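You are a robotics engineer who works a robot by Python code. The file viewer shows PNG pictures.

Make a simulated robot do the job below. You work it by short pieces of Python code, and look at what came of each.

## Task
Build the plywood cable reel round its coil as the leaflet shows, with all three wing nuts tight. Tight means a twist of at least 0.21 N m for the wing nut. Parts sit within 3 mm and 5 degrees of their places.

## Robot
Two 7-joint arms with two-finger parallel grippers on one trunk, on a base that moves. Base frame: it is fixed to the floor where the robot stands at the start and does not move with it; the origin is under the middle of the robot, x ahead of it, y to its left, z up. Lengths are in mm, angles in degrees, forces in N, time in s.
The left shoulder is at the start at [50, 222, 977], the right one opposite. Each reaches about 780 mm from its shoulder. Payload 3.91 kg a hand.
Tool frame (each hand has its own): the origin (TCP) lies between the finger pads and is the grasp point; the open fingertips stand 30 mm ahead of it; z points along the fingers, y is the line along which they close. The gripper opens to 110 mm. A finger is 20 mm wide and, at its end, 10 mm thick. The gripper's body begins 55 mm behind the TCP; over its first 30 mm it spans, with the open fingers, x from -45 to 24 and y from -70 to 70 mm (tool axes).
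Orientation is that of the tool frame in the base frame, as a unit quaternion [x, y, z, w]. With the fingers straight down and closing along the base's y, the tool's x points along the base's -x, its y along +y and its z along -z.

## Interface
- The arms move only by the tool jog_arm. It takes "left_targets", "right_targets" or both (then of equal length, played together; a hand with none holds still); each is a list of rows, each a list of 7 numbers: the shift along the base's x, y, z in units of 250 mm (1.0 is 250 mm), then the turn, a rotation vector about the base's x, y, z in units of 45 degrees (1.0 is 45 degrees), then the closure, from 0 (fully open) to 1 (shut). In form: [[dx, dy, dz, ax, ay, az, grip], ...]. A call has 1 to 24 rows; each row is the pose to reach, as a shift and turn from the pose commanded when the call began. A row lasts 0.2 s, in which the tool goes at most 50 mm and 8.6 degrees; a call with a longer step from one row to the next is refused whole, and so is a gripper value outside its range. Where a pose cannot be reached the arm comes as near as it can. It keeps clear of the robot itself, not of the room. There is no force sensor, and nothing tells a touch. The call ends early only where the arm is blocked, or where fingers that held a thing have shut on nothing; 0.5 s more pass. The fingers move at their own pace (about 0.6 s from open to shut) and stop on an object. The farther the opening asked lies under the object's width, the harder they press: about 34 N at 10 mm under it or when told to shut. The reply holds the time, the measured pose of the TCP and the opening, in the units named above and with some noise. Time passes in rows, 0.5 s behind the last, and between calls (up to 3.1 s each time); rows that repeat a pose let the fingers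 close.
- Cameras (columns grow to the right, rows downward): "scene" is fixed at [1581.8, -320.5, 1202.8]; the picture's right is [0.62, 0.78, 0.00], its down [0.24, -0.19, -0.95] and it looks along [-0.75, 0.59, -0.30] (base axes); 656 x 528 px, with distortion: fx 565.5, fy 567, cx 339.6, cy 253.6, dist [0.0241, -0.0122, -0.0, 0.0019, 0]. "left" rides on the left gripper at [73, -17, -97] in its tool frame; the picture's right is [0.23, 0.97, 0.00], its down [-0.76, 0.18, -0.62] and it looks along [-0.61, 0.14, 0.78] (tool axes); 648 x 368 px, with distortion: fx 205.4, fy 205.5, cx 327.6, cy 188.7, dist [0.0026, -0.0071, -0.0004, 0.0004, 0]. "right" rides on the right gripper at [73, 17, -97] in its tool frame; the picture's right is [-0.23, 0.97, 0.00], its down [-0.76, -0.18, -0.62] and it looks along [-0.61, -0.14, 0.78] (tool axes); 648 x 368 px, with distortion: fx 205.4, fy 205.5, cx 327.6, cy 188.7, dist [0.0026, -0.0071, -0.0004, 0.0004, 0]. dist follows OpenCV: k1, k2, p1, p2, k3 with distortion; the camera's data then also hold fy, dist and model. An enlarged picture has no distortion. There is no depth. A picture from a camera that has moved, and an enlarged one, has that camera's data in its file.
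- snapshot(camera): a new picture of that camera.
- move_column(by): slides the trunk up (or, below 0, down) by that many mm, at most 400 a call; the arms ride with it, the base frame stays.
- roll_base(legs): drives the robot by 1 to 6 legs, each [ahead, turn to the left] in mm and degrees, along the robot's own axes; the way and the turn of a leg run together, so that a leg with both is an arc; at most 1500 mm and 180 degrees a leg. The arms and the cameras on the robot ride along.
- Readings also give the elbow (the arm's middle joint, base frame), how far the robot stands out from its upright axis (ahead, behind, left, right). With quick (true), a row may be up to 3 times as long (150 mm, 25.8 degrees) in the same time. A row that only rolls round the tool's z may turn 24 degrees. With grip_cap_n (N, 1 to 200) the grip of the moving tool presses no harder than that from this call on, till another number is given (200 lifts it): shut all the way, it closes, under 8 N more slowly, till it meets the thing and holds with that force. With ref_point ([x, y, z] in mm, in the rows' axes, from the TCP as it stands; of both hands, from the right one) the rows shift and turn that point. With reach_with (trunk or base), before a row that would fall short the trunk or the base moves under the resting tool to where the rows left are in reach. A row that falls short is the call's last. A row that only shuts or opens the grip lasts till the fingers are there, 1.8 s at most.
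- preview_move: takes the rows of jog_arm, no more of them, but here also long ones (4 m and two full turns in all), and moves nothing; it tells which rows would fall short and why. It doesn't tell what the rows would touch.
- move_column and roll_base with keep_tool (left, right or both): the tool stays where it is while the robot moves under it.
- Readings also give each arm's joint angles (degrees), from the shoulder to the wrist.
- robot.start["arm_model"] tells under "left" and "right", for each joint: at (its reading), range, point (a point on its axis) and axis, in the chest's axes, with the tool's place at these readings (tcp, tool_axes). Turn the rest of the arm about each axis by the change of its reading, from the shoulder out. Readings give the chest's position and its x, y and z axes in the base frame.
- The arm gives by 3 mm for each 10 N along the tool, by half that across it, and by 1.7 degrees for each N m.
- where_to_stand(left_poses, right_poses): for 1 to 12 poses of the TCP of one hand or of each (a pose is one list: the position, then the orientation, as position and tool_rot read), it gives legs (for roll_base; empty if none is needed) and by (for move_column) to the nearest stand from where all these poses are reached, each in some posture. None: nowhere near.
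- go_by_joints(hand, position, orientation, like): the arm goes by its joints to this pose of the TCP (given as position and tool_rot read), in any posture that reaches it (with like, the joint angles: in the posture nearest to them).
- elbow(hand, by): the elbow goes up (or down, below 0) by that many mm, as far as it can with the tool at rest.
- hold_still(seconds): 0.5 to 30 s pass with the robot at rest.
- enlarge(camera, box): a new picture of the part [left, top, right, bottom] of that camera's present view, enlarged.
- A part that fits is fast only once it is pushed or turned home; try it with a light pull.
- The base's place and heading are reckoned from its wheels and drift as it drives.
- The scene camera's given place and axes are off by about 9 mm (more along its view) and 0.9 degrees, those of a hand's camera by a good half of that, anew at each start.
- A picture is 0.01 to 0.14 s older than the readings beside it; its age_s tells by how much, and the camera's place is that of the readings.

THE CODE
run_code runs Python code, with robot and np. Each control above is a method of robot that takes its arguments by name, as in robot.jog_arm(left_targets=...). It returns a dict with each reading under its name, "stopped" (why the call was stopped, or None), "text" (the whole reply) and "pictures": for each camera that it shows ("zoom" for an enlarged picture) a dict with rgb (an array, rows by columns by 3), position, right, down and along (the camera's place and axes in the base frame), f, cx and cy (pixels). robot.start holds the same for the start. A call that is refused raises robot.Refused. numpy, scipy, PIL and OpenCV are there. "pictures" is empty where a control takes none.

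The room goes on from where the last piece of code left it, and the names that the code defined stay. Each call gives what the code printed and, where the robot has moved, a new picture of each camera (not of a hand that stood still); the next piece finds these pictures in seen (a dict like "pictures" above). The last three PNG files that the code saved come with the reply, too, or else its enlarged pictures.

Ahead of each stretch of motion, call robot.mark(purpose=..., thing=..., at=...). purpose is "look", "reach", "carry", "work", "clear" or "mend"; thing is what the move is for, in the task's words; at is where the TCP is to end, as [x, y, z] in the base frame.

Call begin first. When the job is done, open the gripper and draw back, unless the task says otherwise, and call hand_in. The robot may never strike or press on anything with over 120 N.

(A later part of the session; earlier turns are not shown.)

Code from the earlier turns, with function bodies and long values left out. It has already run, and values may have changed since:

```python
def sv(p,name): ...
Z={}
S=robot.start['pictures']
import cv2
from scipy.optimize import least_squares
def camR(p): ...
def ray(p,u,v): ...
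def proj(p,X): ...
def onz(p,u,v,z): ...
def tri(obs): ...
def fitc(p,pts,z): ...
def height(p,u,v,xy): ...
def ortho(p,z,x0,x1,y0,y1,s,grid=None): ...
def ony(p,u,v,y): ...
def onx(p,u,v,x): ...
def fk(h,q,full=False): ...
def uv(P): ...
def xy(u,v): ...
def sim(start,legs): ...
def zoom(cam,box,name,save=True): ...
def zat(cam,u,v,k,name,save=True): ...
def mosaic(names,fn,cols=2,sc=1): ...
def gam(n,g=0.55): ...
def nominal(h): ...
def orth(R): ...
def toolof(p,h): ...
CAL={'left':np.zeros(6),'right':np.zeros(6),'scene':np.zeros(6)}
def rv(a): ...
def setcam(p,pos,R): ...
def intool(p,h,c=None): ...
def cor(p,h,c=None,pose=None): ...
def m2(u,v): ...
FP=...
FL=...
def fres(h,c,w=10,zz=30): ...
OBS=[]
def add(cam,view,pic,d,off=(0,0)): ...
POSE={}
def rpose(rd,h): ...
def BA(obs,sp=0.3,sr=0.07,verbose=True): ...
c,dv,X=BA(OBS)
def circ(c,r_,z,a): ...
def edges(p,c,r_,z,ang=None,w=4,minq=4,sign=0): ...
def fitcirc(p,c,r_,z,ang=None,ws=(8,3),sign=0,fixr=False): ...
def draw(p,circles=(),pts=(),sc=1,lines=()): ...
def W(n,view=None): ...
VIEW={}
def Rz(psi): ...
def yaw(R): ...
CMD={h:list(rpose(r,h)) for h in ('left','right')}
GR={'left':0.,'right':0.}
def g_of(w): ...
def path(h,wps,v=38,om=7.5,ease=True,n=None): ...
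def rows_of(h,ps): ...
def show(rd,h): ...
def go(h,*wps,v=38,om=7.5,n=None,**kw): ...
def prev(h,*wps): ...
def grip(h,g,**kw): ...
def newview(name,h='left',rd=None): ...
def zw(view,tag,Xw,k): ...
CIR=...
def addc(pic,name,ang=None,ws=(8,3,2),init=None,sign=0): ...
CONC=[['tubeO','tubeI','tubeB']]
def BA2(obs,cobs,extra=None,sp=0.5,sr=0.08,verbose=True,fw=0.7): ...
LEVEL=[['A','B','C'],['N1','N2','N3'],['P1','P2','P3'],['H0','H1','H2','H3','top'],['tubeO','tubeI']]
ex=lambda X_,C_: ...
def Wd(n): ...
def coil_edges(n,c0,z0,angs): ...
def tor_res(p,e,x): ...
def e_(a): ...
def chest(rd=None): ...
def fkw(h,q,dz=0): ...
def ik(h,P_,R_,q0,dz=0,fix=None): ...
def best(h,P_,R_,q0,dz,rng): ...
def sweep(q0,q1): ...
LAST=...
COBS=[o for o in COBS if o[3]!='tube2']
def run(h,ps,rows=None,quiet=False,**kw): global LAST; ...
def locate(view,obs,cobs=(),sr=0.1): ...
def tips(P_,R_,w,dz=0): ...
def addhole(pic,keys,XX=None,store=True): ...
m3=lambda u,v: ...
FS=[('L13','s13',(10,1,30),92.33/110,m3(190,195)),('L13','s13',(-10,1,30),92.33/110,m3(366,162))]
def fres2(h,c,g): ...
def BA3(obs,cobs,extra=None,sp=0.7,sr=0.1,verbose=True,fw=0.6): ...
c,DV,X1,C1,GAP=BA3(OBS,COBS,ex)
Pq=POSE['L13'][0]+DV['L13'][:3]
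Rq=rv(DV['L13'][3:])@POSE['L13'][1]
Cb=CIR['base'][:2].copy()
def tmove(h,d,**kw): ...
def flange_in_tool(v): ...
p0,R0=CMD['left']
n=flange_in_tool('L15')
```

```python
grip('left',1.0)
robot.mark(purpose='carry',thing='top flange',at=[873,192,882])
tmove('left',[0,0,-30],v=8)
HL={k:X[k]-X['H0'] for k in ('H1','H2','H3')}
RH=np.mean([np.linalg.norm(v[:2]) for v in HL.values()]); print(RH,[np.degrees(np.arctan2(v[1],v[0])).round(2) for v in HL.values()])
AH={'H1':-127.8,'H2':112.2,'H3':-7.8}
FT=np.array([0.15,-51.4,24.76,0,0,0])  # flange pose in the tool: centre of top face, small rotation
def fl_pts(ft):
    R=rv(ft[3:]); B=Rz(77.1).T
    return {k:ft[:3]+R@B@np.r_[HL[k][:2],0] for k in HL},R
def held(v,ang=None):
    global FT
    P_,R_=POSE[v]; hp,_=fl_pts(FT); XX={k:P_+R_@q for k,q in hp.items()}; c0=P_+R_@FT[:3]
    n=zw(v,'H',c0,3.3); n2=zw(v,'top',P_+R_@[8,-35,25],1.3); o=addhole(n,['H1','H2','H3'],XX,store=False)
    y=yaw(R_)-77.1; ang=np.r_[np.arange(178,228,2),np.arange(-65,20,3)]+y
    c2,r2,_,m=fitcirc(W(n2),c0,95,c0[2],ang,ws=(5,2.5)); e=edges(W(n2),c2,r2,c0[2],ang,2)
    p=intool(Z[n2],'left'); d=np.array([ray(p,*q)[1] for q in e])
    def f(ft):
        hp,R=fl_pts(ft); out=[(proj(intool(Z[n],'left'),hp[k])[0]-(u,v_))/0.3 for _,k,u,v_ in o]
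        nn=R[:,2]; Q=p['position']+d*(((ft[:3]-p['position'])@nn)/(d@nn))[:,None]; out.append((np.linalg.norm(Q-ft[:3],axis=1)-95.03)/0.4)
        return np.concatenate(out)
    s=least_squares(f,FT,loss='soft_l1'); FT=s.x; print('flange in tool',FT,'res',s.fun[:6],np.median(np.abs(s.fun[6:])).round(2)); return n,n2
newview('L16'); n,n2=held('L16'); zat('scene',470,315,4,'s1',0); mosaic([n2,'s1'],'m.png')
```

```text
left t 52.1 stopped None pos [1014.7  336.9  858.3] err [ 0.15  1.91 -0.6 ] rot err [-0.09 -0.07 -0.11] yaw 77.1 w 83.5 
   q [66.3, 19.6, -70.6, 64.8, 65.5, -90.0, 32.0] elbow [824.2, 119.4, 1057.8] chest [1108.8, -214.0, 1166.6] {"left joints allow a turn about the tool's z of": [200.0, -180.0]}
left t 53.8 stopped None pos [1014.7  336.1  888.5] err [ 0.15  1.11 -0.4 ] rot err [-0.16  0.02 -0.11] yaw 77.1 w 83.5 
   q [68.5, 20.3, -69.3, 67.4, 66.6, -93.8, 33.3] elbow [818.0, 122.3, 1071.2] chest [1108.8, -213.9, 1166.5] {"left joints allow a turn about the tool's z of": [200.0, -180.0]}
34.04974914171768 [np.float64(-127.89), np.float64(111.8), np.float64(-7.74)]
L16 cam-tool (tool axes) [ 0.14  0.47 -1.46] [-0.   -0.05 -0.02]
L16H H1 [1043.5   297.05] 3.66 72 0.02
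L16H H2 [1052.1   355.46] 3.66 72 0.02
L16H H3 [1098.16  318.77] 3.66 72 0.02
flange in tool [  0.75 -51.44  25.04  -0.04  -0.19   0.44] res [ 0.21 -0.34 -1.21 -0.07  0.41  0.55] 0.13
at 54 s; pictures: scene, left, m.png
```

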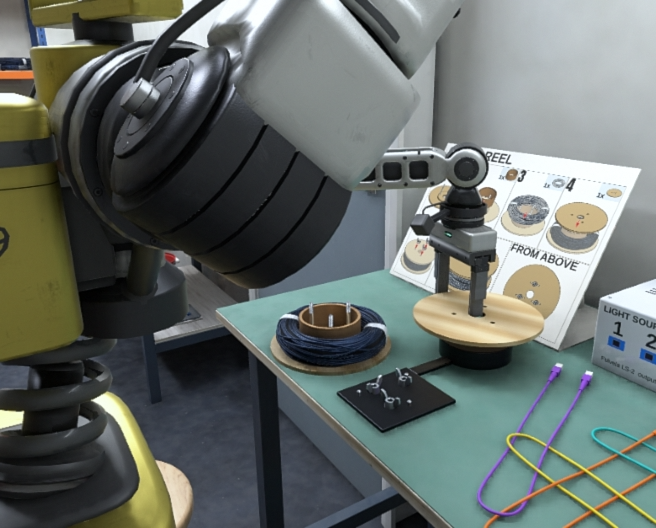

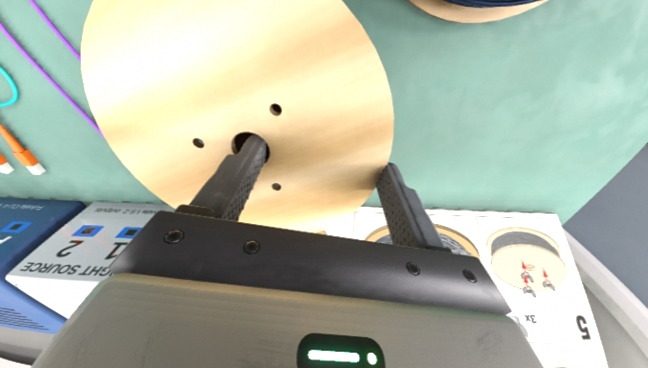

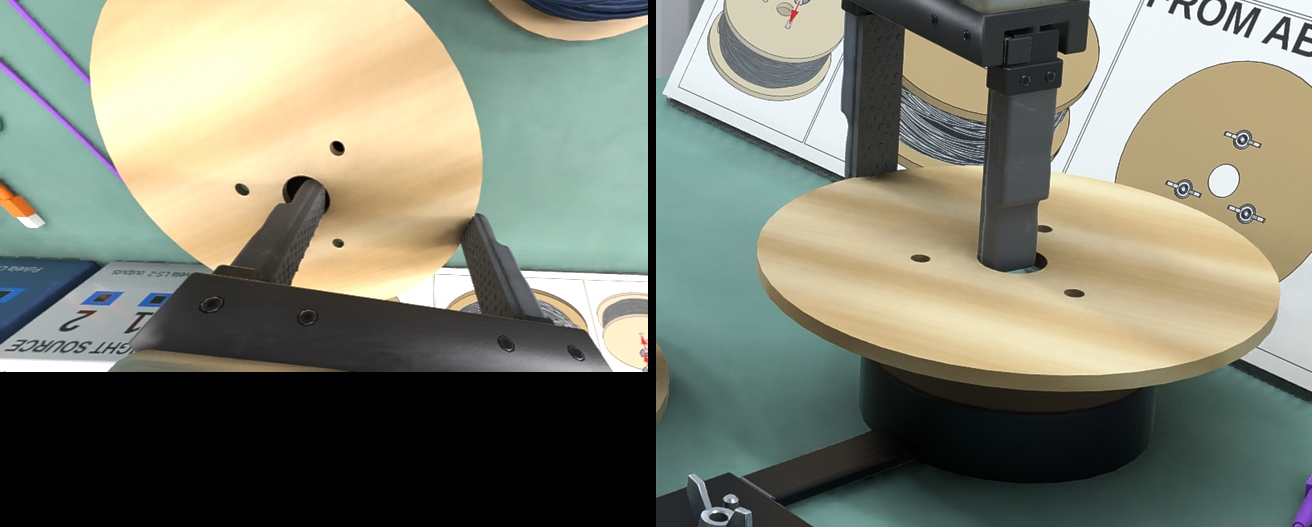

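```python
zoom('scene',[265,285,400,385],'base2',0)
newview('R2','right'); zat('right',426,32,5,'R2base',0); VIEW['R2base']='R2'; zat('right',350,31,6,'R2nuts',0); VIEW['R2nuts']='R2'
def match(a,b,u,v,hw=10,hh=10,s=10):
    A=np.asarray(Z[a]['rgb']).astype(np.float32); B=np.asarray(Z[b]['rgb']).astype(np.float32)
    R=cv2.matchTemplate(B[v-hh-s:v+hh+s+1,u-hw-s:u+hw+s+1],A[v-hh:v+hh+1,u-hw:u+hw+1],cv2.TM_CCOEFF_NORMED)
    R2=cv2.resize(R,None,fx=10,fy=10,interpolation=cv2.INTER_CUBIC); j,i=np.unravel_index(R2.argmax(),R2.shape); return np.array([(i+.5)/10-.5-s,(j+.5)/10-.5-s,R.max()])
def crop(n,u,v,k=8,h=20):
    im=np.asarray(Z[n]['rgb']).astype(np.uint8); M=np.array([[k,0,(h-u)*k],[0,k,(h-v)*k]],float); o=cv2.warpAffine(im,M,(2*h*k,2*h*k),flags=cv2.INTER_CUBIC)
    cv2.drawMarker(o,(h*k,h*k),(255,0,255),cv2.MARKER_CROSS,11,1); return o
mosaic([crop(n,u,v,6) for n in ('base','base2') for u,v in ((224,106),(320,168),(405,101))]+[crop(n,u,v,6) for n in ('R0base','R2base') for u,v in ((443,14),(300,57),(361,180))],'m.png',3)
print(match('R0nuts','R2nuts',1026-648,427-372),match('R0nuts','R2nuts',1052-648,668-372))
```

```text
R2 cam-tool (tool axes) [ 0.59 -0.11 -0.05] [-0.14 -0.05 -0.03]
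[-0.65  0.45  0.97] [-0.75 -0.25  0.98]
at 54 s; pictures: m.png
```

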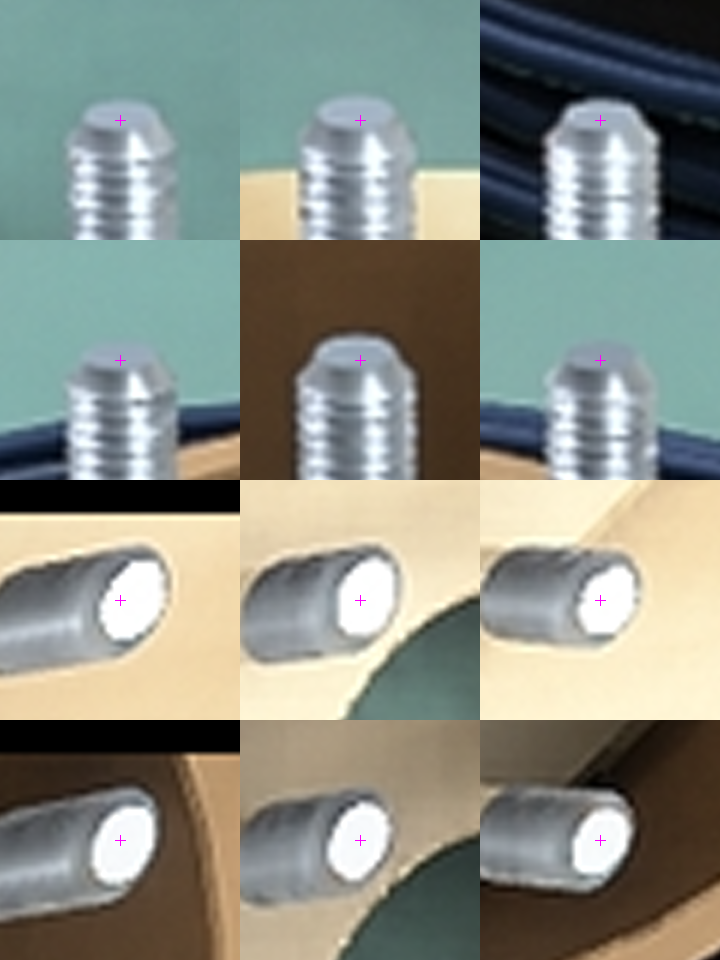

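```python
PAIR={'H1':'A','H2':'C','H3':'B'}
def place_pose(ztop):
    hp,_=fl_pts(FT)
    s=least_squares(lambda x:np.concatenate([x[:3]+Rz(x[3])@hp[k]-[*X[PAIR[k]][:2],ztop] for k in hp]),[873,192,900,52]); return s.x[:3],s.x[3],s.fun
Pl,psl,res=place_pose(866.7+6+4); print(Pl,psl,res)
off=np.array([0.3,1.0,-0.5]); Pl_=Pl-off; p0=CMD['left'][0]
wp=[([p0[0]-18,p0[1]-20,918],Rz(75)),([Pl_[0]+7,Pl_[1]+7,917],Rz(psl+1)),([*Pl_[:2],908],Rz(psl)),(Pl_,)]
prev('left',*wp); go('left',*wp,v=16)
newview('L17'); n,n2=held('L17'); zoom('scene',[265,265,400,365],'s17',0); newview('R3','right'); zat('right',440,36,4.5,'R3base',0); VIEW['R3base']='R3'; zat('right',350,31,6,'R3nuts',0); VIEW['R3nuts']='R3'
hs=[([*X[k][:2]],3.65,876.7) for k in 'ABC']+[(Cb,95,876.7)]
POSE['R3']=(POSE['R0'][0]+DV['R0'][:3],rv(DV['R0'][3:])@POSE['R0'][1])
print(match('R0nuts','R3nuts',1026-648,427-372),match('R0nuts','R3nuts',1052-648,668-372))
mosaic([n,draw(W('R3base'),hs),draw(W('s17'),hs),n2],'m.png')
```

```text
[873.51 192.21 901.74] 52.72993654727284 [-0.19 -0.12 -0.09  0.12  0.04  0.11  0.06  0.08 -0.01]
7 every row is in reach
left t 57.7 stopped None pos [873.8 192.1 902.4] err [0.59 0.89 0.16] rot err [-0.05  0.1   0.09] yaw 52.8 w 83.5 
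   q [57.3, 60.0, -65.6, 114.8, 73.9, -92.5, 17.3] elbow [648.1, 8.1, 1084.5] chest [1108.8, -213.9, 1166.6] {"left joints allow a turn about the tool's z of": [190.0, -160.0]}
L17 cam-tool (tool axes) [ 1.07  1.11 -0.18] [ 0.12 -0.1   0.1 ]
L17H H1 [884.13 144.78] 3.69 72 0.02
L17H H2 [915.98 194.56] 3.66 72 0.02
L17H H3 [943.06 142.13] 3.67 72 0.02
flange in tool [  0.72 -51.44  25.03   0.01  -0.26   0.43] res [ 0.14 -0.28 -1.05 -0.05  0.45  0.44] 0.16
R3 cam-tool (tool axes) [ 0.7  -0.02 -0.05] [-0.14 -0.05 -0.03]
[-0.75  0.35  0.98] [-0.75 -0.25  0.98]
at 58 s; pictures: scene, left, m.png
```

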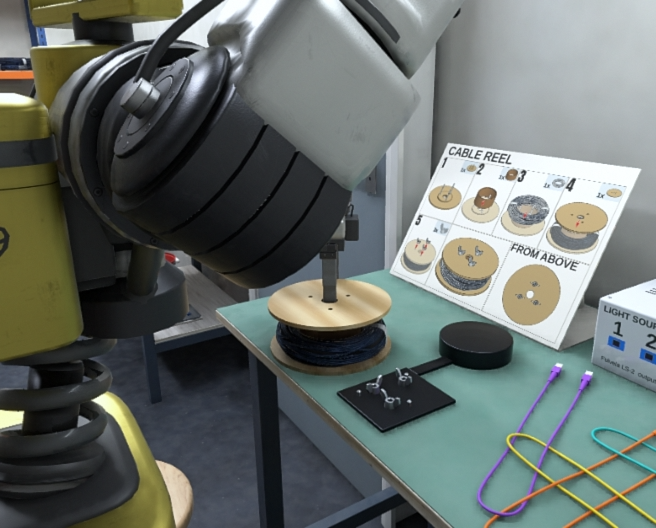

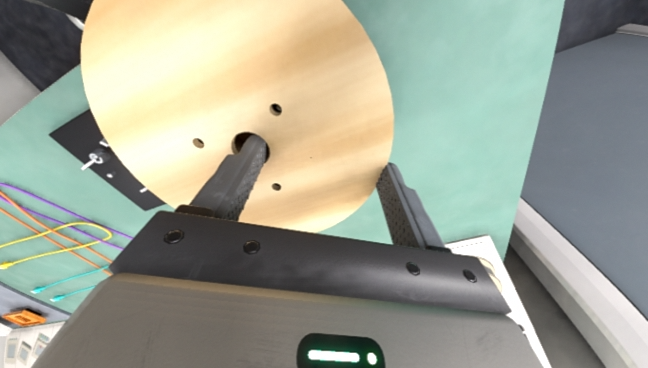

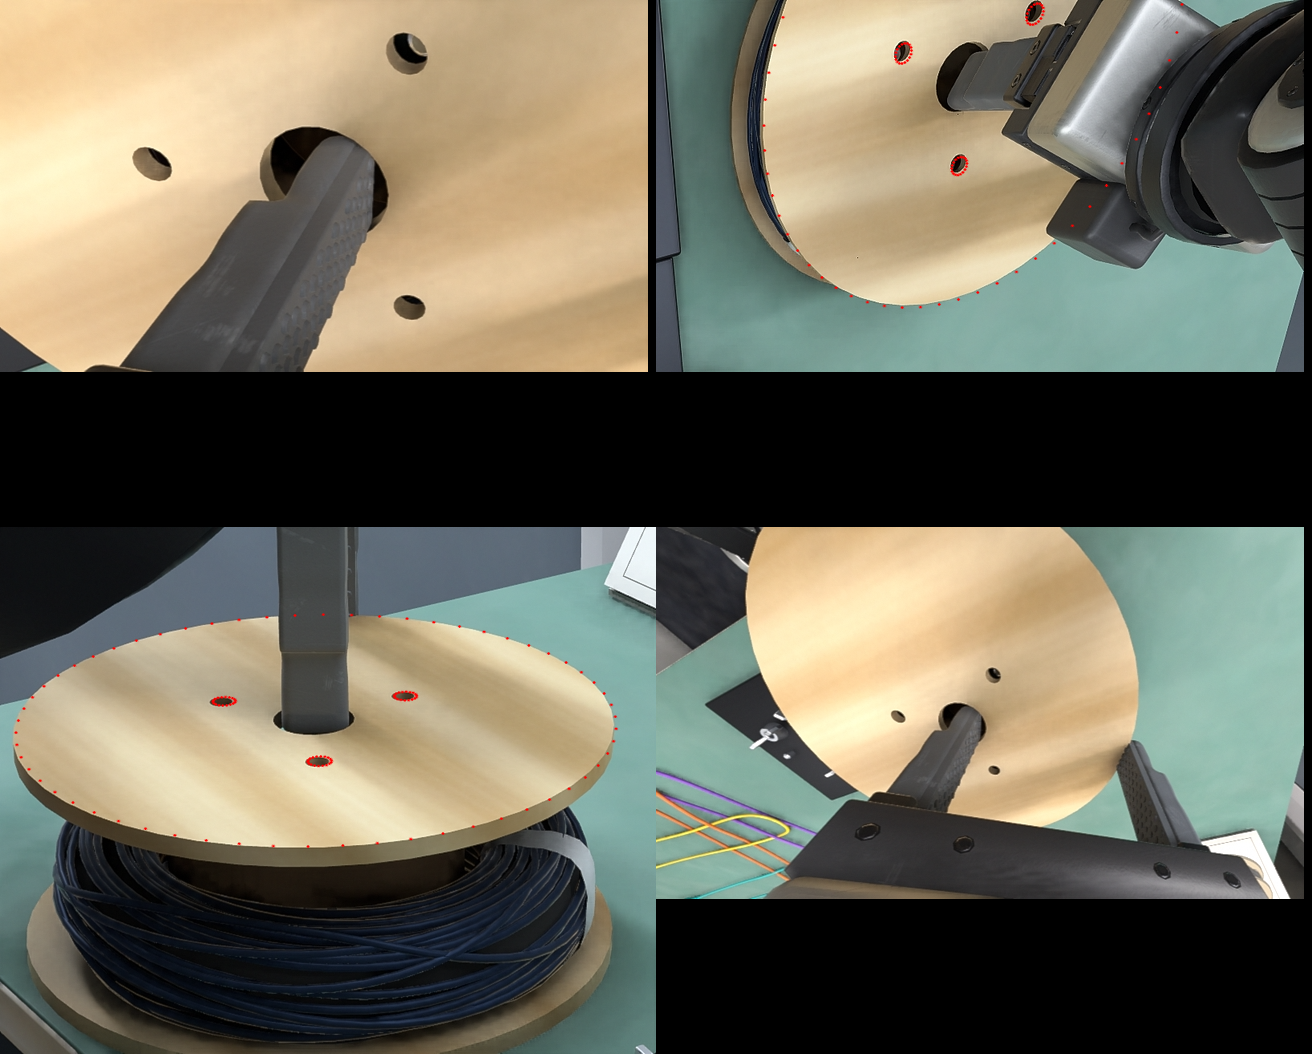

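```python
D=[]
for k in 'ABC':
    o=[]
    for n in ('s17','R3base'):
        c2,r2,_,m=fitcirc(W(n),X[k],3.65,876.7,ws=(3,2),sign=1); o.append((W(n),*proj(W(n),[*c2,876.7])[0]))
    Y,e=tri(o); D.append(Y-X[k]); print(k,Y-X[k],e)
d=np.mean(D,0)
assert np.abs(d[:2]).max()<1.2
p0=CMD['left'][0]; q=p0[:2]-0.7*d[:2]
go('left',([*q,p0[2]-3],),([*q,p0[2]-11],),v=2.5)
newview('L18'); n,n2=held('L18'); zoom('scene',[265,265,400,365],'s1',0); mosaic([n,'s1'],'m.png')
```

```text
A [ 0.55 -1.37 10.32] [0.17, 0.17]
B [ 0.6  -1.15 10.32] [0.15, 0.15]
C [ 0.63 -1.41 10.51] [0.1, 0.1]
Traceback (most recent call last):
  File "code48", line 9, in <module>
    assert np.abs(d[:2]).max()<1.2
           ^^^^^^^^^^^^^^^^^^^^^^^
AssertionError
at 58 s; pictures: none, as the robot has not moved
```

```python
POSE['R2']=POSE['R3']
for (k,a,b),dd in zip((('A',(443.5,14),(223.7,105.3)),('B',(299.7,57.2),(319.3,166.8)),('C',(361,180.5),(405.2,100.2))),D):
    Y,e=tri([(W('R2base'),*a),(W('base2'),*b)]); print(k,Y-X[k],e,'hole-stud',dd-(Y-X[k]))
ns=[zw('L17','A',X['A']+[0,0,8],6),zw('L17','n2',X['N2'],6)]
zat('right',440,22,6,'R3h',0); VIEW['R3h']='R3'
mosaic([draw(W(ns[0]),[(X['A'],1.8,866.7),(X['A'],3,864.7)],sc=4)[500:1000,1000:1640],draw(W(ns[1]),[],[X['N2'],X['P2']]),draw(W('R3h'),hs,sc=2)[:500,300:940]],'m.png')
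```

```text
A [ 0.18 -0.25  0.34] [0.15, 0.15] hole-stud [ 0.37 -1.12  9.99]
B [ 0.2  -0.13  0.24] [0.13, 0.13] hole-stud [ 0.41 -1.02 10.07]
C [ 0.44 -0.17  0.31] [0.12, 0.12] hole-stud [ 0.19 -1.24 10.2 ]
at 58 s; pictures: m.png
```

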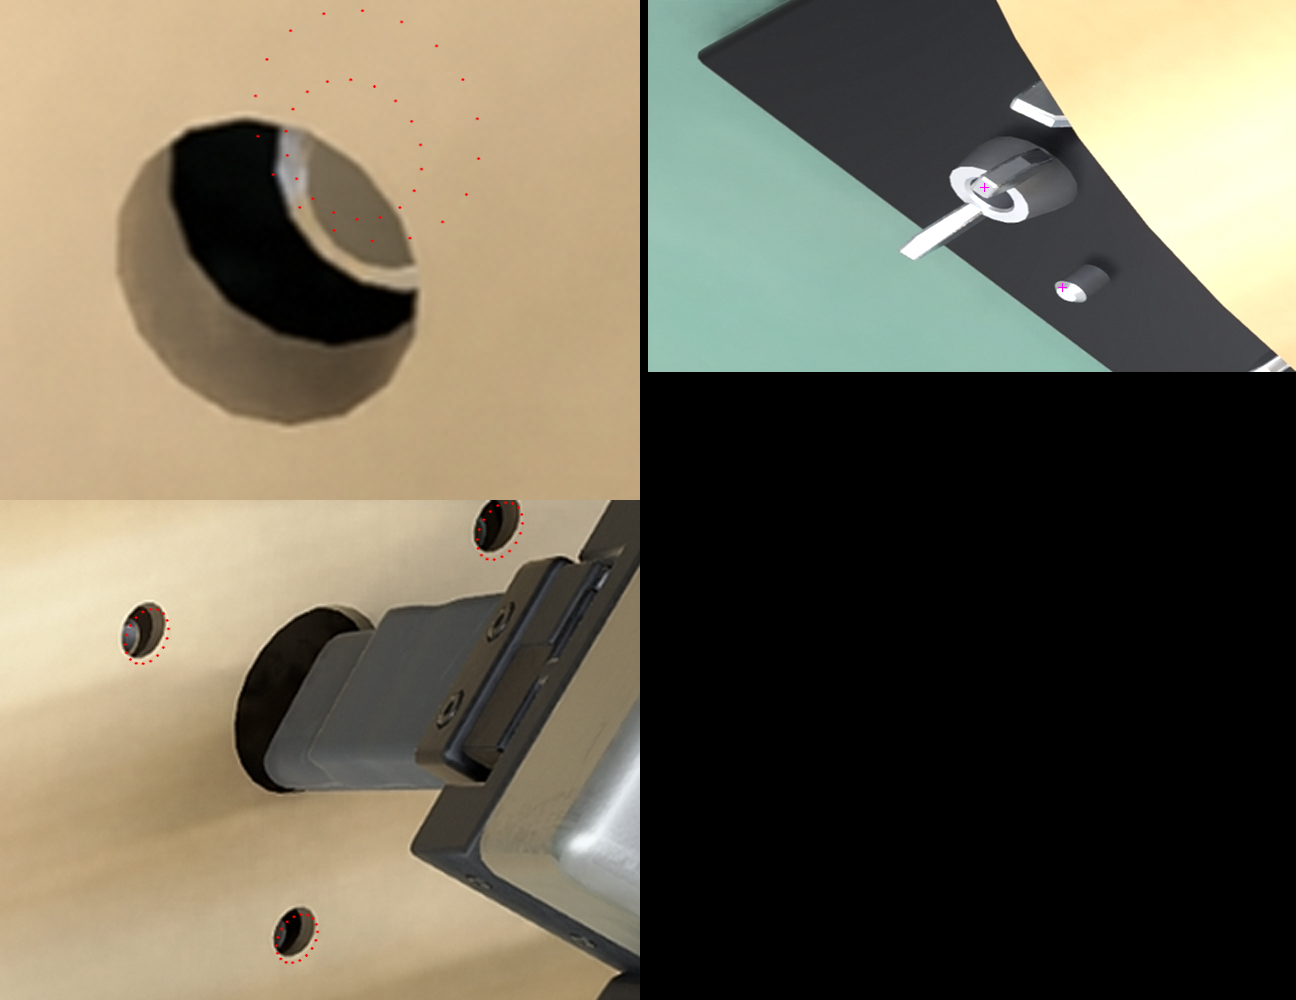

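```python
p0=CMD['left'][0]; q=p0[:2]+[-0.3,1.1]
go('left',([*q,p0[2]-2.5],),([*q,p0[2]-11],),v=2.5)
newview('L18'); n,n2=held('L18'); zoom('scene',[265,265,400,365],'s1',0); mosaic([n,'s1'],'m.png')
```

```text
left t 59.3 stopped None pos [873.9 192.6 890. ] err [ 0.99  0.29 -1.24] rot err [0.   0.   0.09] yaw 52.8 w 83.5 
   q [56.2, 59.7, -66.2, 114.0, 72.6, -91.1, 17.0] elbow [652.6, 5.7, 1081.8] chest [1108.8, -213.9, 1166.6] {"left joints allow a turn about the tool's z of": [190.0, -160.0]}
L18 cam-tool (tool axes) [ 0.82  1.11 -1.47] [ 0.04  0.02 -0.07]
L18H H1 [884.26 145.32] 3.71 72 0.03
L18H H2 [916.09 195.05] 3.67 72 0.03
L18H H3 [943.28 142.66] 3.59 67 0.05
flange in tool [  0.72 -51.42  25.04   0.04  -0.3    0.42] res [-0.16 -0.27 -0.88  0.31  1.8   0.02] 0.17
at 59 s; pictures: scene, left, m.png
```

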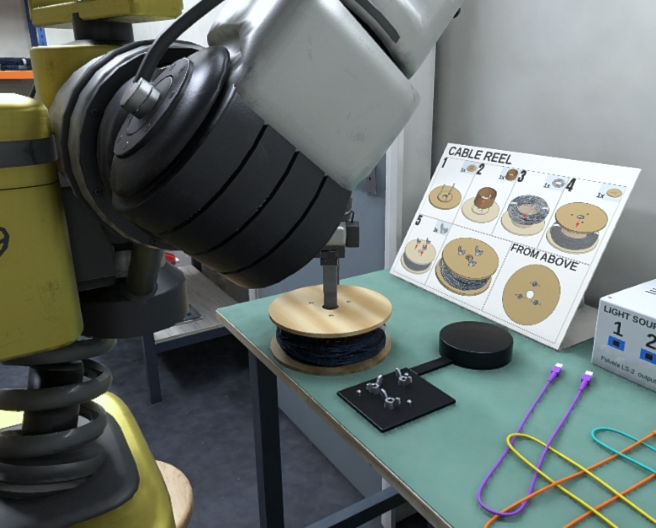

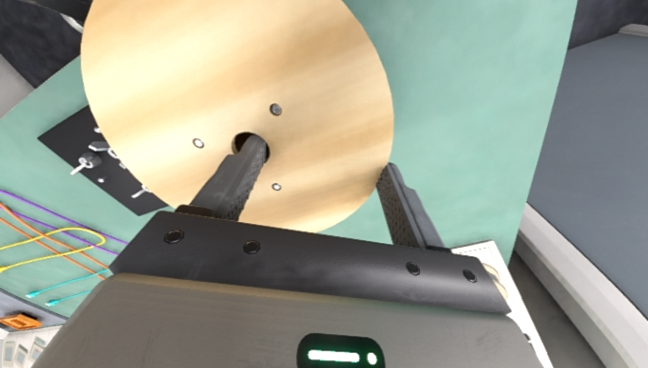

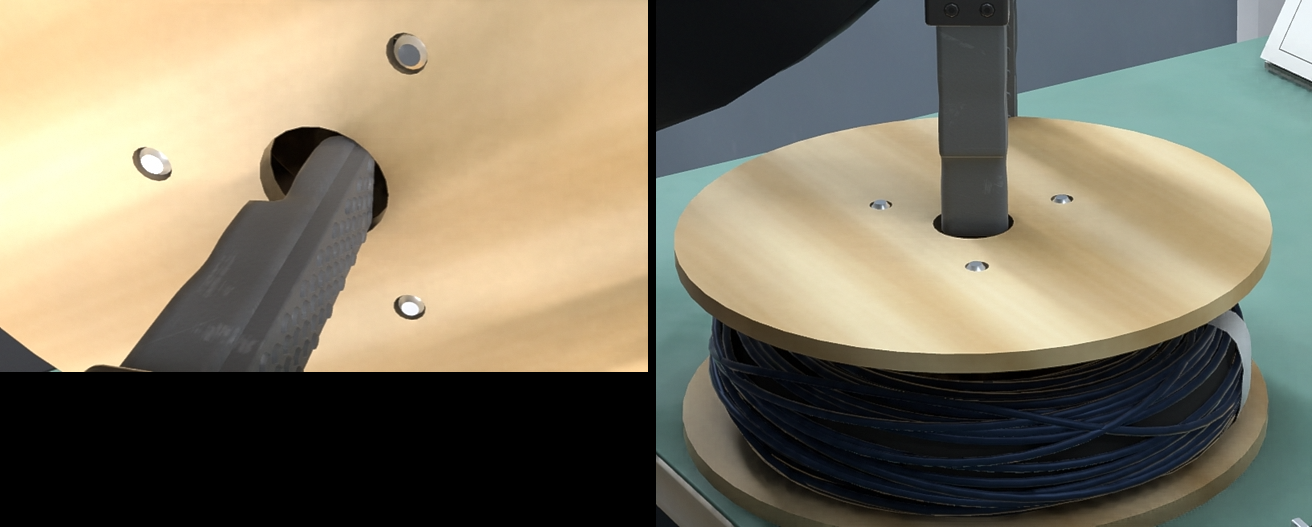

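```python
tmove('left',[0,0,10.6],v=3)
newview('L19'); zoom('scene',[265,285,400,385],'s19',0); n=zw('L19','H',[*Cb,857],3.3)
p=W('s19')
for z in (855.5,856.5,857.5): print(z,fitcirc(p,Cb,95,z,np.arange(-120,50,4),ws=(6,3)),Cb)
mosaic([n,draw(p,[(Cb,95,856.5)])],'m.png')
```

```text
left t 60.5 stopped None pos [872.3 192.  880.6] err [-0.61 -0.31 -0.04] rot err [-0.21 -0.1   0.09] yaw 52.8 w 83.5 
   q [55.2, 59.4, -66.6, 113.2, 71.7, -90.0, 16.5] elbow [651.5, 7.2, 1076.0] chest [1108.9, -214.0, 1166.7] {"left joints allow a turn about the tool's z of": [190.0, -170.0]}
L19 cam-tool (tool axes) [-0.31  1.22 -0.94] [-0.08 -0.01 -0.02]
855.5 (array([911.29, 162.45]), 95.34, 43, 0.06) [914.03 160.56]
856.5 (array([913.18, 161.16]), 95.06, 43, 0.06) [914.03 160.56]
857.5 (array([915.06, 159.89]), 94.81, 43, 0.05) [914.03 160.56]
at 61 s; pictures: scene, left, m.png
```

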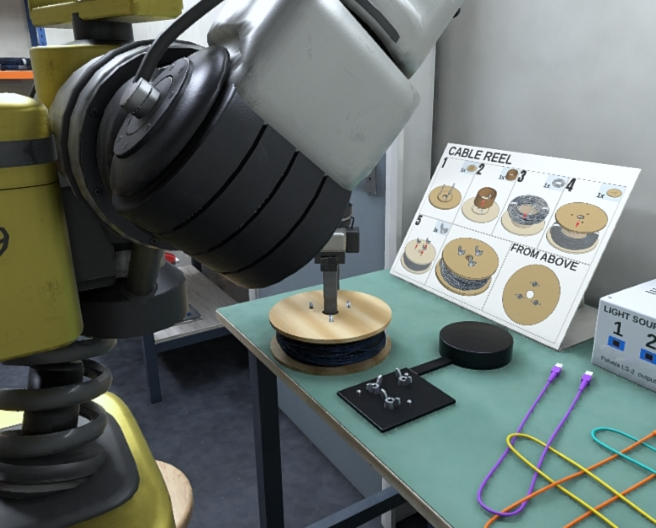

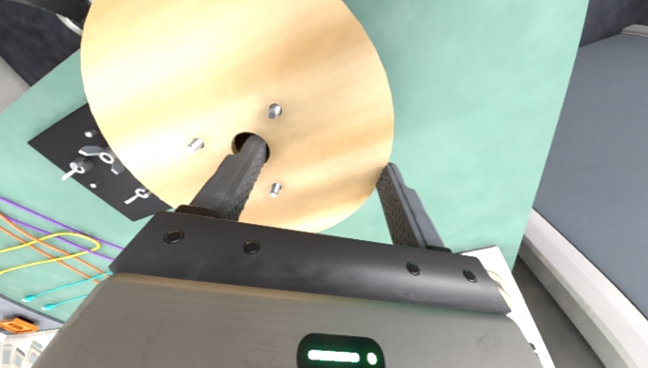

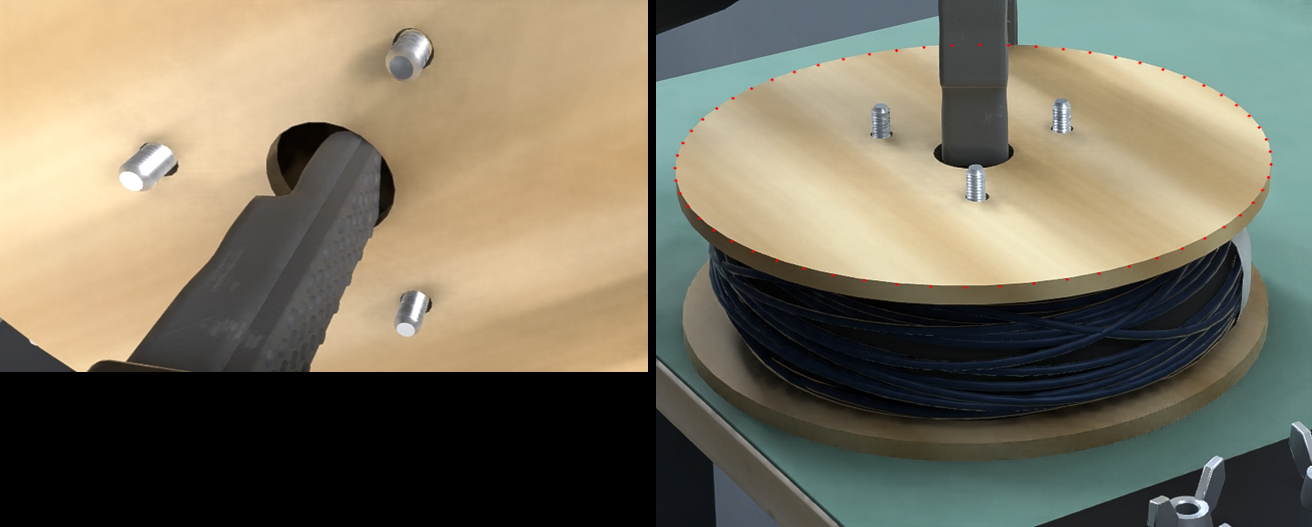

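```python
ims=[]
for n in ('L0nuts','R0nuts'): ims.append(ortho(Wd(n),824.5,1040,1135,95,190,0.15,10))
WA={}
for k,a,b in (('N1',(1012,461),(1042,542)),('N2',(893,539),(962,502)),('N3',(993,648),(1060,629))):
    A_=onz(Wd('R0nuts'),a[0]-648,a[1]-372,824.5); B_=onz(Wd('R0nuts'),b[0]-648,b[1]-372,824.5); WA[k]=np.degrees(np.arctan2(*(B_-A_)[1::-1]))%180
print(WA)
def side(p,c,ang,s=0.07,r=22,z0=-12,z1=14):
    rr,zz=np.meshgrid(np.arange(-r,r,s),np.arange(z1,z0,-s)); P_=np.c_[c[0]+rr.ravel()*e_(ang)[0],c[1]+rr.ravel()*e_(ang)[1],c[2]+zz.ravel()]; q=proj(p,P_)
    im=cv2.remap(np.asarray(p['rgb']).astype(np.uint8),q[:,0].reshape(rr.shape).astype(np.float32),q[:,1].reshape(rr.shape).astype(np.float32),cv2.INTER_CUBIC)
    im=(255*(im/255.)**0.7).astype(np.uint8); ov=im.copy()
    for x in range(-20,21,5): cv2.line(ov,(int((x+r)/s),0),(int((x+r)/s),999),(255,255,0),1)
    for z in range(-10,15,5): cv2.line(ov,(0,int((z1-z)/s)),(999,int((z1-z)/s)),(255,255,0),1)
    return cv2.addWeighted(im,.75,ov,.25,0)
ims+= [side(Wd('L3n12'),X['N1'],WA['N1']),side(W('nuts'),X['N2'],WA['N2'])]
mosaic(ims,'m.png')
```

```text
{'N1': np.float64(103.48601460010231), 'N2': np.float64(6.738282235706038), 'N3': np.float64(176.9787707349375)}
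at 61 s; pictures: m.png
```

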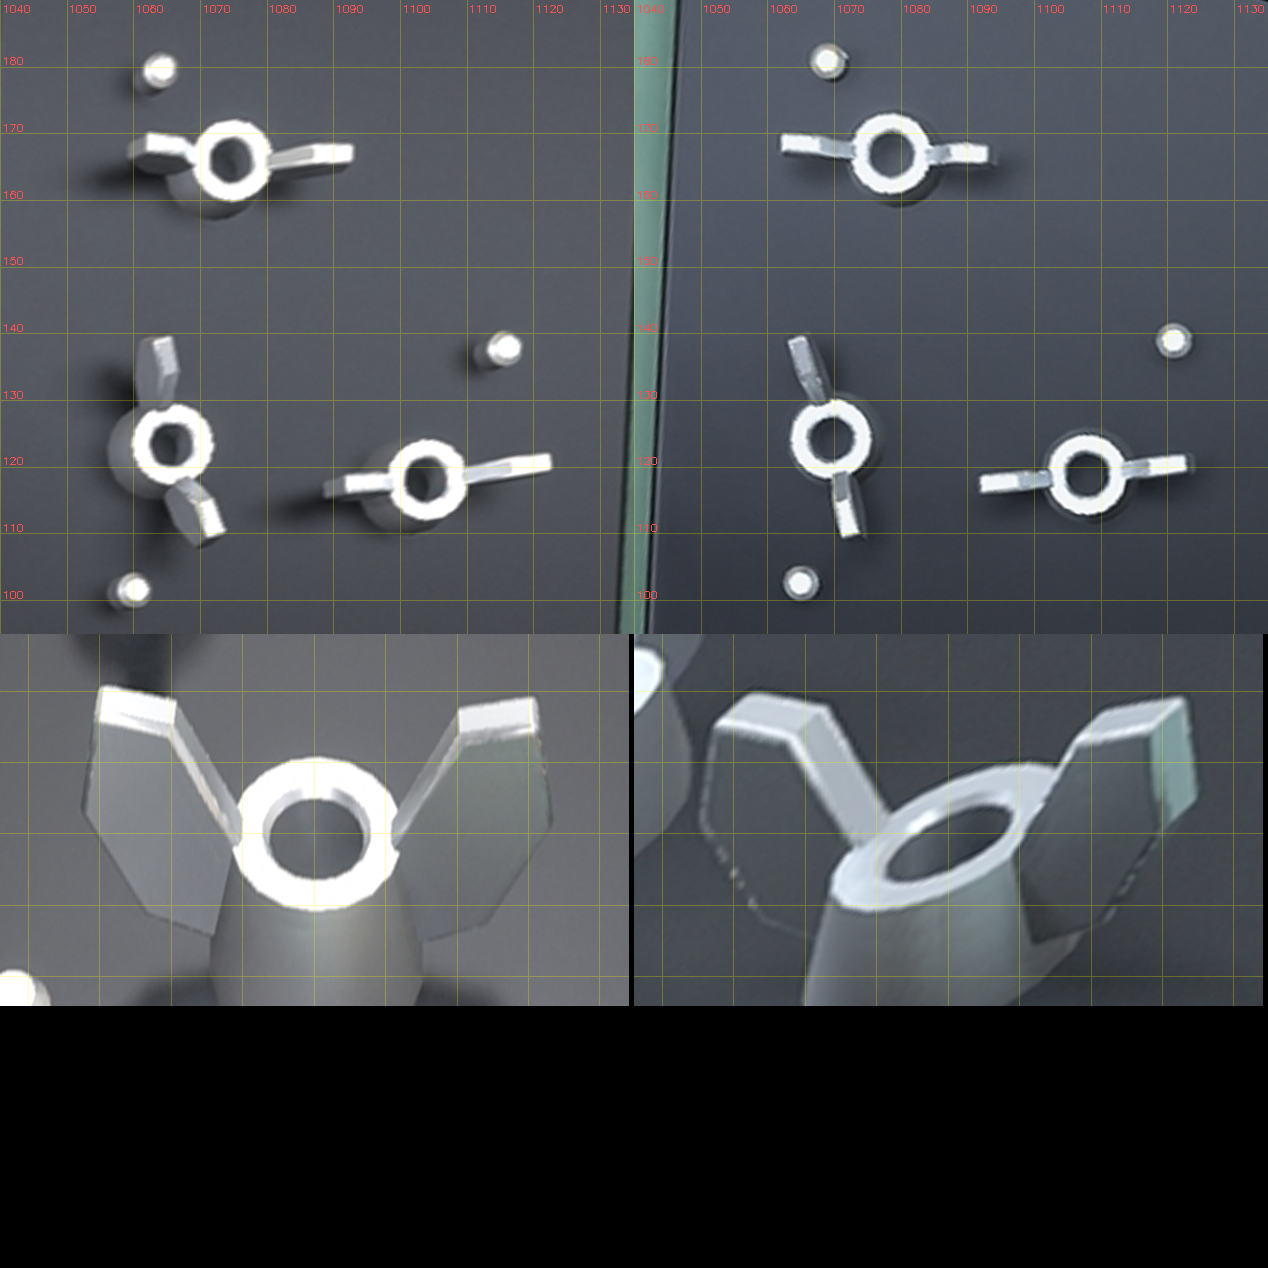

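```python
N3=X['N3']; p0=CMD['left'][0]
wp=[([p0[0],p0[1],903],),([p0[0]+45,p0[1]-5,916],Rz(80)),([N3[0]-25,N3[1]+2,903],Rz(155)),([N3[0],N3[1],872],Rz(175)),([N3[0],N3[1],858],Rz(177))]
def pv(poses):
    out=[];P0,R0=CMD['left']; y0=YAW
    for P_,ps in poses: out.append([float(x) for x in np.r_[(np.array(P_)-P0)/250,0,0,(ps-y0)/45,GR['left']]])
    print(robot.preview_move(left_targets=out)['text'])
YAW=yaw(CMD['left'][1])
base_=[([p0[0],p0[1],910],YAW),([980,180,910],115)]
pv(base_+[([*N3[:2],846],177)])
pv(base_+[([*X['N2'][:2],846],186.7)])
for k in 'ABC':
    P_=[*X[k][:2],903]
    print(k); pv(base_+[([*N3[:2],846],177),([*N3[:2],920],177),(P_,177),(P_,190),(P_,200),(P_,210),(P_,120),(P_,30),(P_,-60),(P_,-130),(P_,-140),(P_,-150),(P_,-160)])
q=np.array(LAST['left_joint angles'])
for k in ['A','B','C','N1','N2','N3']: print(k,ik('left',np.r_[X[k][:2],X[k][2]+34],Rz(60),q,0,(2,-66))[0])
```

```text
every row is in reach
every row is in reach
A
left hand would fall short: row 15 (row 15: joint 7 at its end (1 is at the shoulder); short by 0.0 mm and 11.0 degrees; another posture of the arm reaches the last pose; with reach_with the robot looks for a place from which the rows are in reach)
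B
left hand would fall short: row 8 (row 8: joint 6, 7 at its end (1 is at the shoulder); short by 1.0 mm and 10.0 degrees; another posture of the arm reaches the last pose; with reach_with the robot looks for a place from which the rows are in reach)
C
left hand would fall short: row 14, 15 (row 14: joint 7 at its end (1 is at the shoulder); short by 0.0 mm and 4.0 degrees; another posture of the arm reaches the last pose; with reach_with the robot looks for a place from which the rows are in reach)
A [ 54.64  63.53 -66.   125.14  72.99 -91.87  31.51]
B [ 54.64  51.58 -66.   124.77  69.77 -97.88  40.64]
C [ 58.03  52.22 -66.   113.55  71.73 -95.48  29.82]
N1 [  43.61   24.21  -66.    114.16   51.44 -106.18   48.54]
N2 [  42.65   16.17  -66.    109.92   47.92 -108.89   49.9 ]
N3 [  48.28   21.58  -66.    104.3    53.43 -103.31   43.38]
at 61 s; pictures: scene
```

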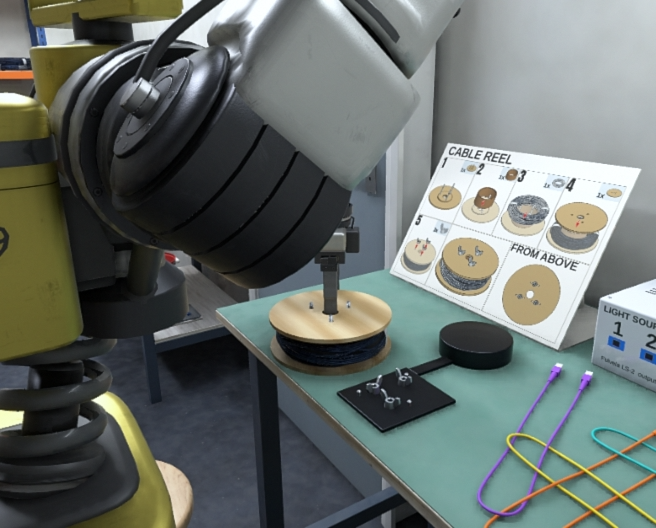

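```python
robot.mark(purpose='clear',thing='top flange',at=[873,192,905])
grip('left',g_of(91),quiet=True); print(LAST['left_width'])
robot.mark(purpose='reach',thing='first wing nut',at=[float(N3[0]),float(N3[1]),846])
p0=CMD['left'][0]
wp=[([p0[0],p0[1],903],None,g_of(91)),([p0[0]+40,p0[1]-5,918],Rz(80),g_of(75)),([N3[0]-25,N3[1]+2,905],Rz(155),g_of(24)),([N3[0],N3[1],875],Rz(175),g_of(18)),([N3[0],N3[1],859],Rz(177))]
go('left',*wp,v=20,om=8.3)
def nutview(v,c,k=6):
    newview(v); n=zw(v,'nut',c,4); u,w=proj(cor(S['scene'],'scene'),c)[0]; zat('scene',u,w-8,6,'s'+v,0); return n,'s'+v
n,s_=nutview('L20',N3+[0,0,5]); P_,R_=POSE['L20']
mosaic([draw(W(n),[(N3,5.75,N3[2])]),draw(W(s_),[(N3,5.75,N3[2])],lines=tips(P_,R_,LAST['left_width']))],'m.png')
```

```text
91.3
left t 65.5 stopped None pos [1078.1  167.3  858. ] err [ 0.58 -0.43 -1.  ] rot err [0.   0.11 0.02] yaw 177.0 w 19.0 
   q [54.8, 23.5, -72.4, 105.0, 59.4, -99.5, 164.3] elbow [802.5, 88.6, 1011.6] chest [1109.9, -213.1, 1167.6] {"left joints allow a turn about the tool's z of": [340.0, -20.0]}
L20 cam-tool (tool axes) [-2.11 -1.11 -0.13] [-0.12  0.04  0.08]
at 66 s; pictures: scene, left, m.png
```

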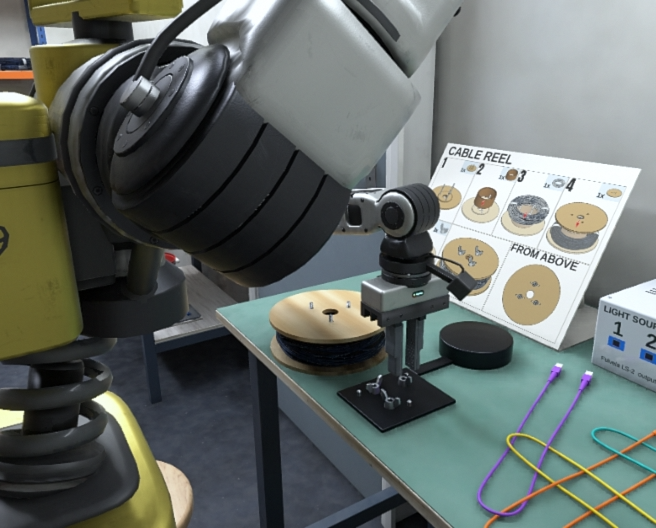

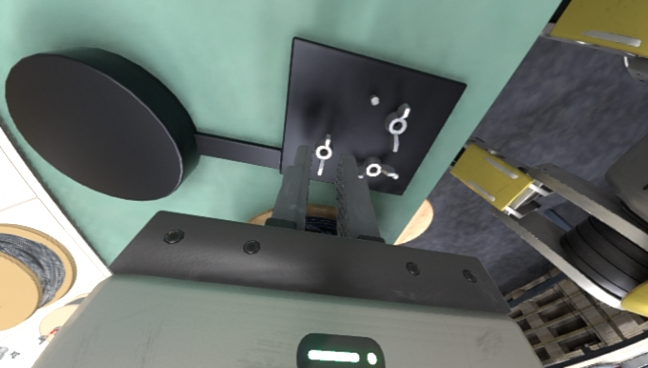

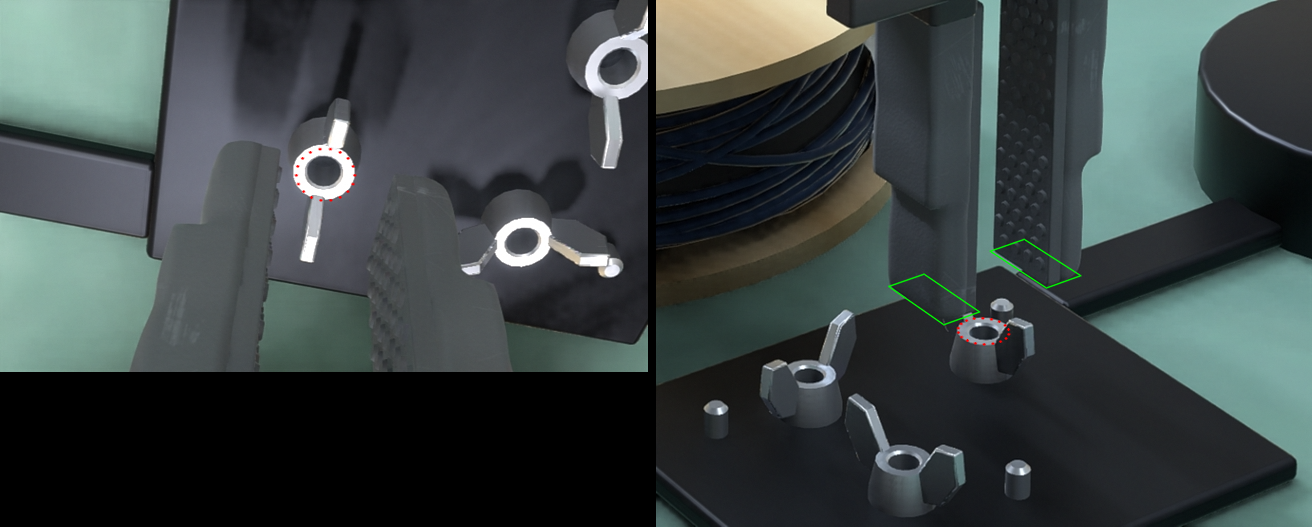

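```python
def ringobs(pic,keys,store=True,init=None):
    p=W(pic); out=[]
    for k in keys:
        c2,r2,n,m=fitcirc(p,X[k] if init is None else init[k],5.8,X[k][2],ws=(9,4,2.5),sign=-1); uv_=tuple(proj(p,[*c2,X[k][2]])[0]); out.append((pic,k,*uv_)); print(pic,k,c2-X[k][:2],r2,n,m)
        if store: add('left',VIEW[pic],pic,{k:uv_})
    return out
n=zw('L20','all',(X['N1']+X['N2']+X['N3'])/3+[4,0,0],3.2)
o=ringobs(n,['N1','N2','N3'])
c,DV,X1,C1,GAP=BA3(OBS,COBS,ex); CAL.update(c); X.update(X1); CIR.update(C1)
Pq=POSE['L20'][0]+DV['L20'][:3]; Rq=rv(DV['L20'][3:])@POSE['L20'][1]
print('nut in tool',Rq.T@(X['N3']-Pq),'actual-cmd',Pq-CMD['left'][0])
```

```text
L20all N1 [0.57 0.12] 6.12 72 0.03
L20all N2 [0.9  0.17] 6.04 68 0.02
L20all N3 [0.51 0.42] 6.08 69 0.03
left [ 4.38  1.61 -2.97  0.   -0.24  0.23] [0.29 0.2  0.41 0.05 0.06 0.05]
right [ 7.25 -2.47 -8.81 -0.19 -0.23 -0.4 ] [0.35 0.26 0.48 0.07 0.09 0.06]
scene [ 3.25 25.97  9.44 -0.68  0.11  2.85] [1.02 1.01 0.9  0.04 0.04 0.06]
L0 [ 0.4  -0.06 -0.93 -0.01 -0.02  0.04]
L1 [-0.14  0.07  0.98 -0.   -0.05  0.04]
L13 [-0.45 -0.26 -0.65 -0.02 -0.04 -0.03]
L20 [-0.64 -0.2  -0.43 -0.01  0.   -0.03]
L3 [ 1.27 -0.89  0.78 -0.01 -0.08 -0.02]
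L5 [-0.43  0.59  0.02 -0.    0.    0.06]
L6 [ 0.05  0.23 -0.67 -0.08  0.08  0.01]
R0 [-0.07  0.52  0.9   0.02  0.04 -0.14]
A [884.1  145.13 866.54]; B [942.74 142.21 866.57]; C [915.77 194.65 866.57]; H0 [1064.93  325.06  833.61]; H1 [1044.06  298.23  833.59]; H2 [1052.25  356.73  833.61]; H3 [1098.66  320.47  833.53]; N1 [1068.42  124.57  814.57]; N2 [1107.33  119.18  814.68]; N3 [1077.64  167.88  814.8 ]; P1 [1063.54  102.62  812.57]; P2 [1120.37  139.74  812.51]; P3 [1067.61  182.6   812.46]; base [914.16 160.69 805.67  94.94]; top [1064.96  325.05  833.63   95.02]; tubeB [749.93 157.13 800.58  43.65]; tubeI [749.87 157.06 844.59  43.75]; tubeO [749.96 157.17 844.73  48.01]; 
gap [56.09  9.88] [0.18 0.04] rms 0.45 max 1.76 ('left', 'L1', 'L1nuts', 'P3') cost 70.9
nut in tool [ 0.23 -0.8  42.78] actual-cmd [-0.05 -0.63 -1.43]
at 66 s; pictures: 193_zoom.png
```

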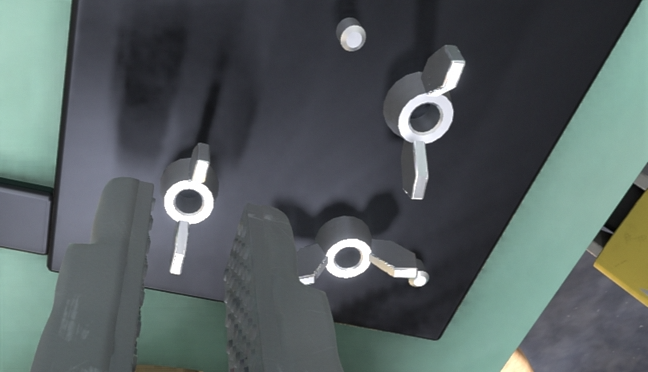

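```python
tmove('left',[0.2,-0.8,11.6],v=4)
def nut_in_tool(v,k,others):
    n,s_=nutview(v,X[k]+[0,0,5]); n2=zw(v,'all',np.mean([X[j] for j in [k]+others],0),3.0)
    o=ringobs(n2,[k]+others,store=False); d,_=locate(v,o); Pq=POSE[v][0]+d[:3]; Rq=rv(d[3:])@POSE[v][1]
    print('nut in tool',Rq.T@(X[k]-Pq),'actual-cmd',Pq-CMD['left'][0])
    mosaic([n,draw(W(s_),[],lines=tips(Pq,Rq,LAST['left_width']+1))],'m.png')
nut_in_tool('L21','N3',['N1','N2'])
```

```text
left t 66.8 stopped None pos [1078.2  168.9  846.9] err [ 0.44  0.39 -0.5 ] rot err [-0.11  0.   -0.21] yaw 176.8 w 19.0 
   q [53.8, 23.4, -73.1, 104.0, 58.2, -98.2, 163.5] elbow [803.9, 85.3, 1007.2] chest [1109.9, -213.1, 1167.6] {"left joints allow a turn about the tool's z of": [340.0, -20.0]}
L21 cam-tool (tool axes) [-1.8   1.37 -0.65] [-0.05 -0.08 -0.09]
L21all N3 [0.18 1.64] 6.06 69 0.03
L21all N1 [0.12 1.36] 6.09 72 0.04
L21all N2 [0.36 1.32] 6.04 70 0.03
nut in tool [ 0.06 -0.74 31.3 ] actual-cmd [-0.21 -1.3  -1.3 ]
at 67 s; pictures: scene, left, m.png
```

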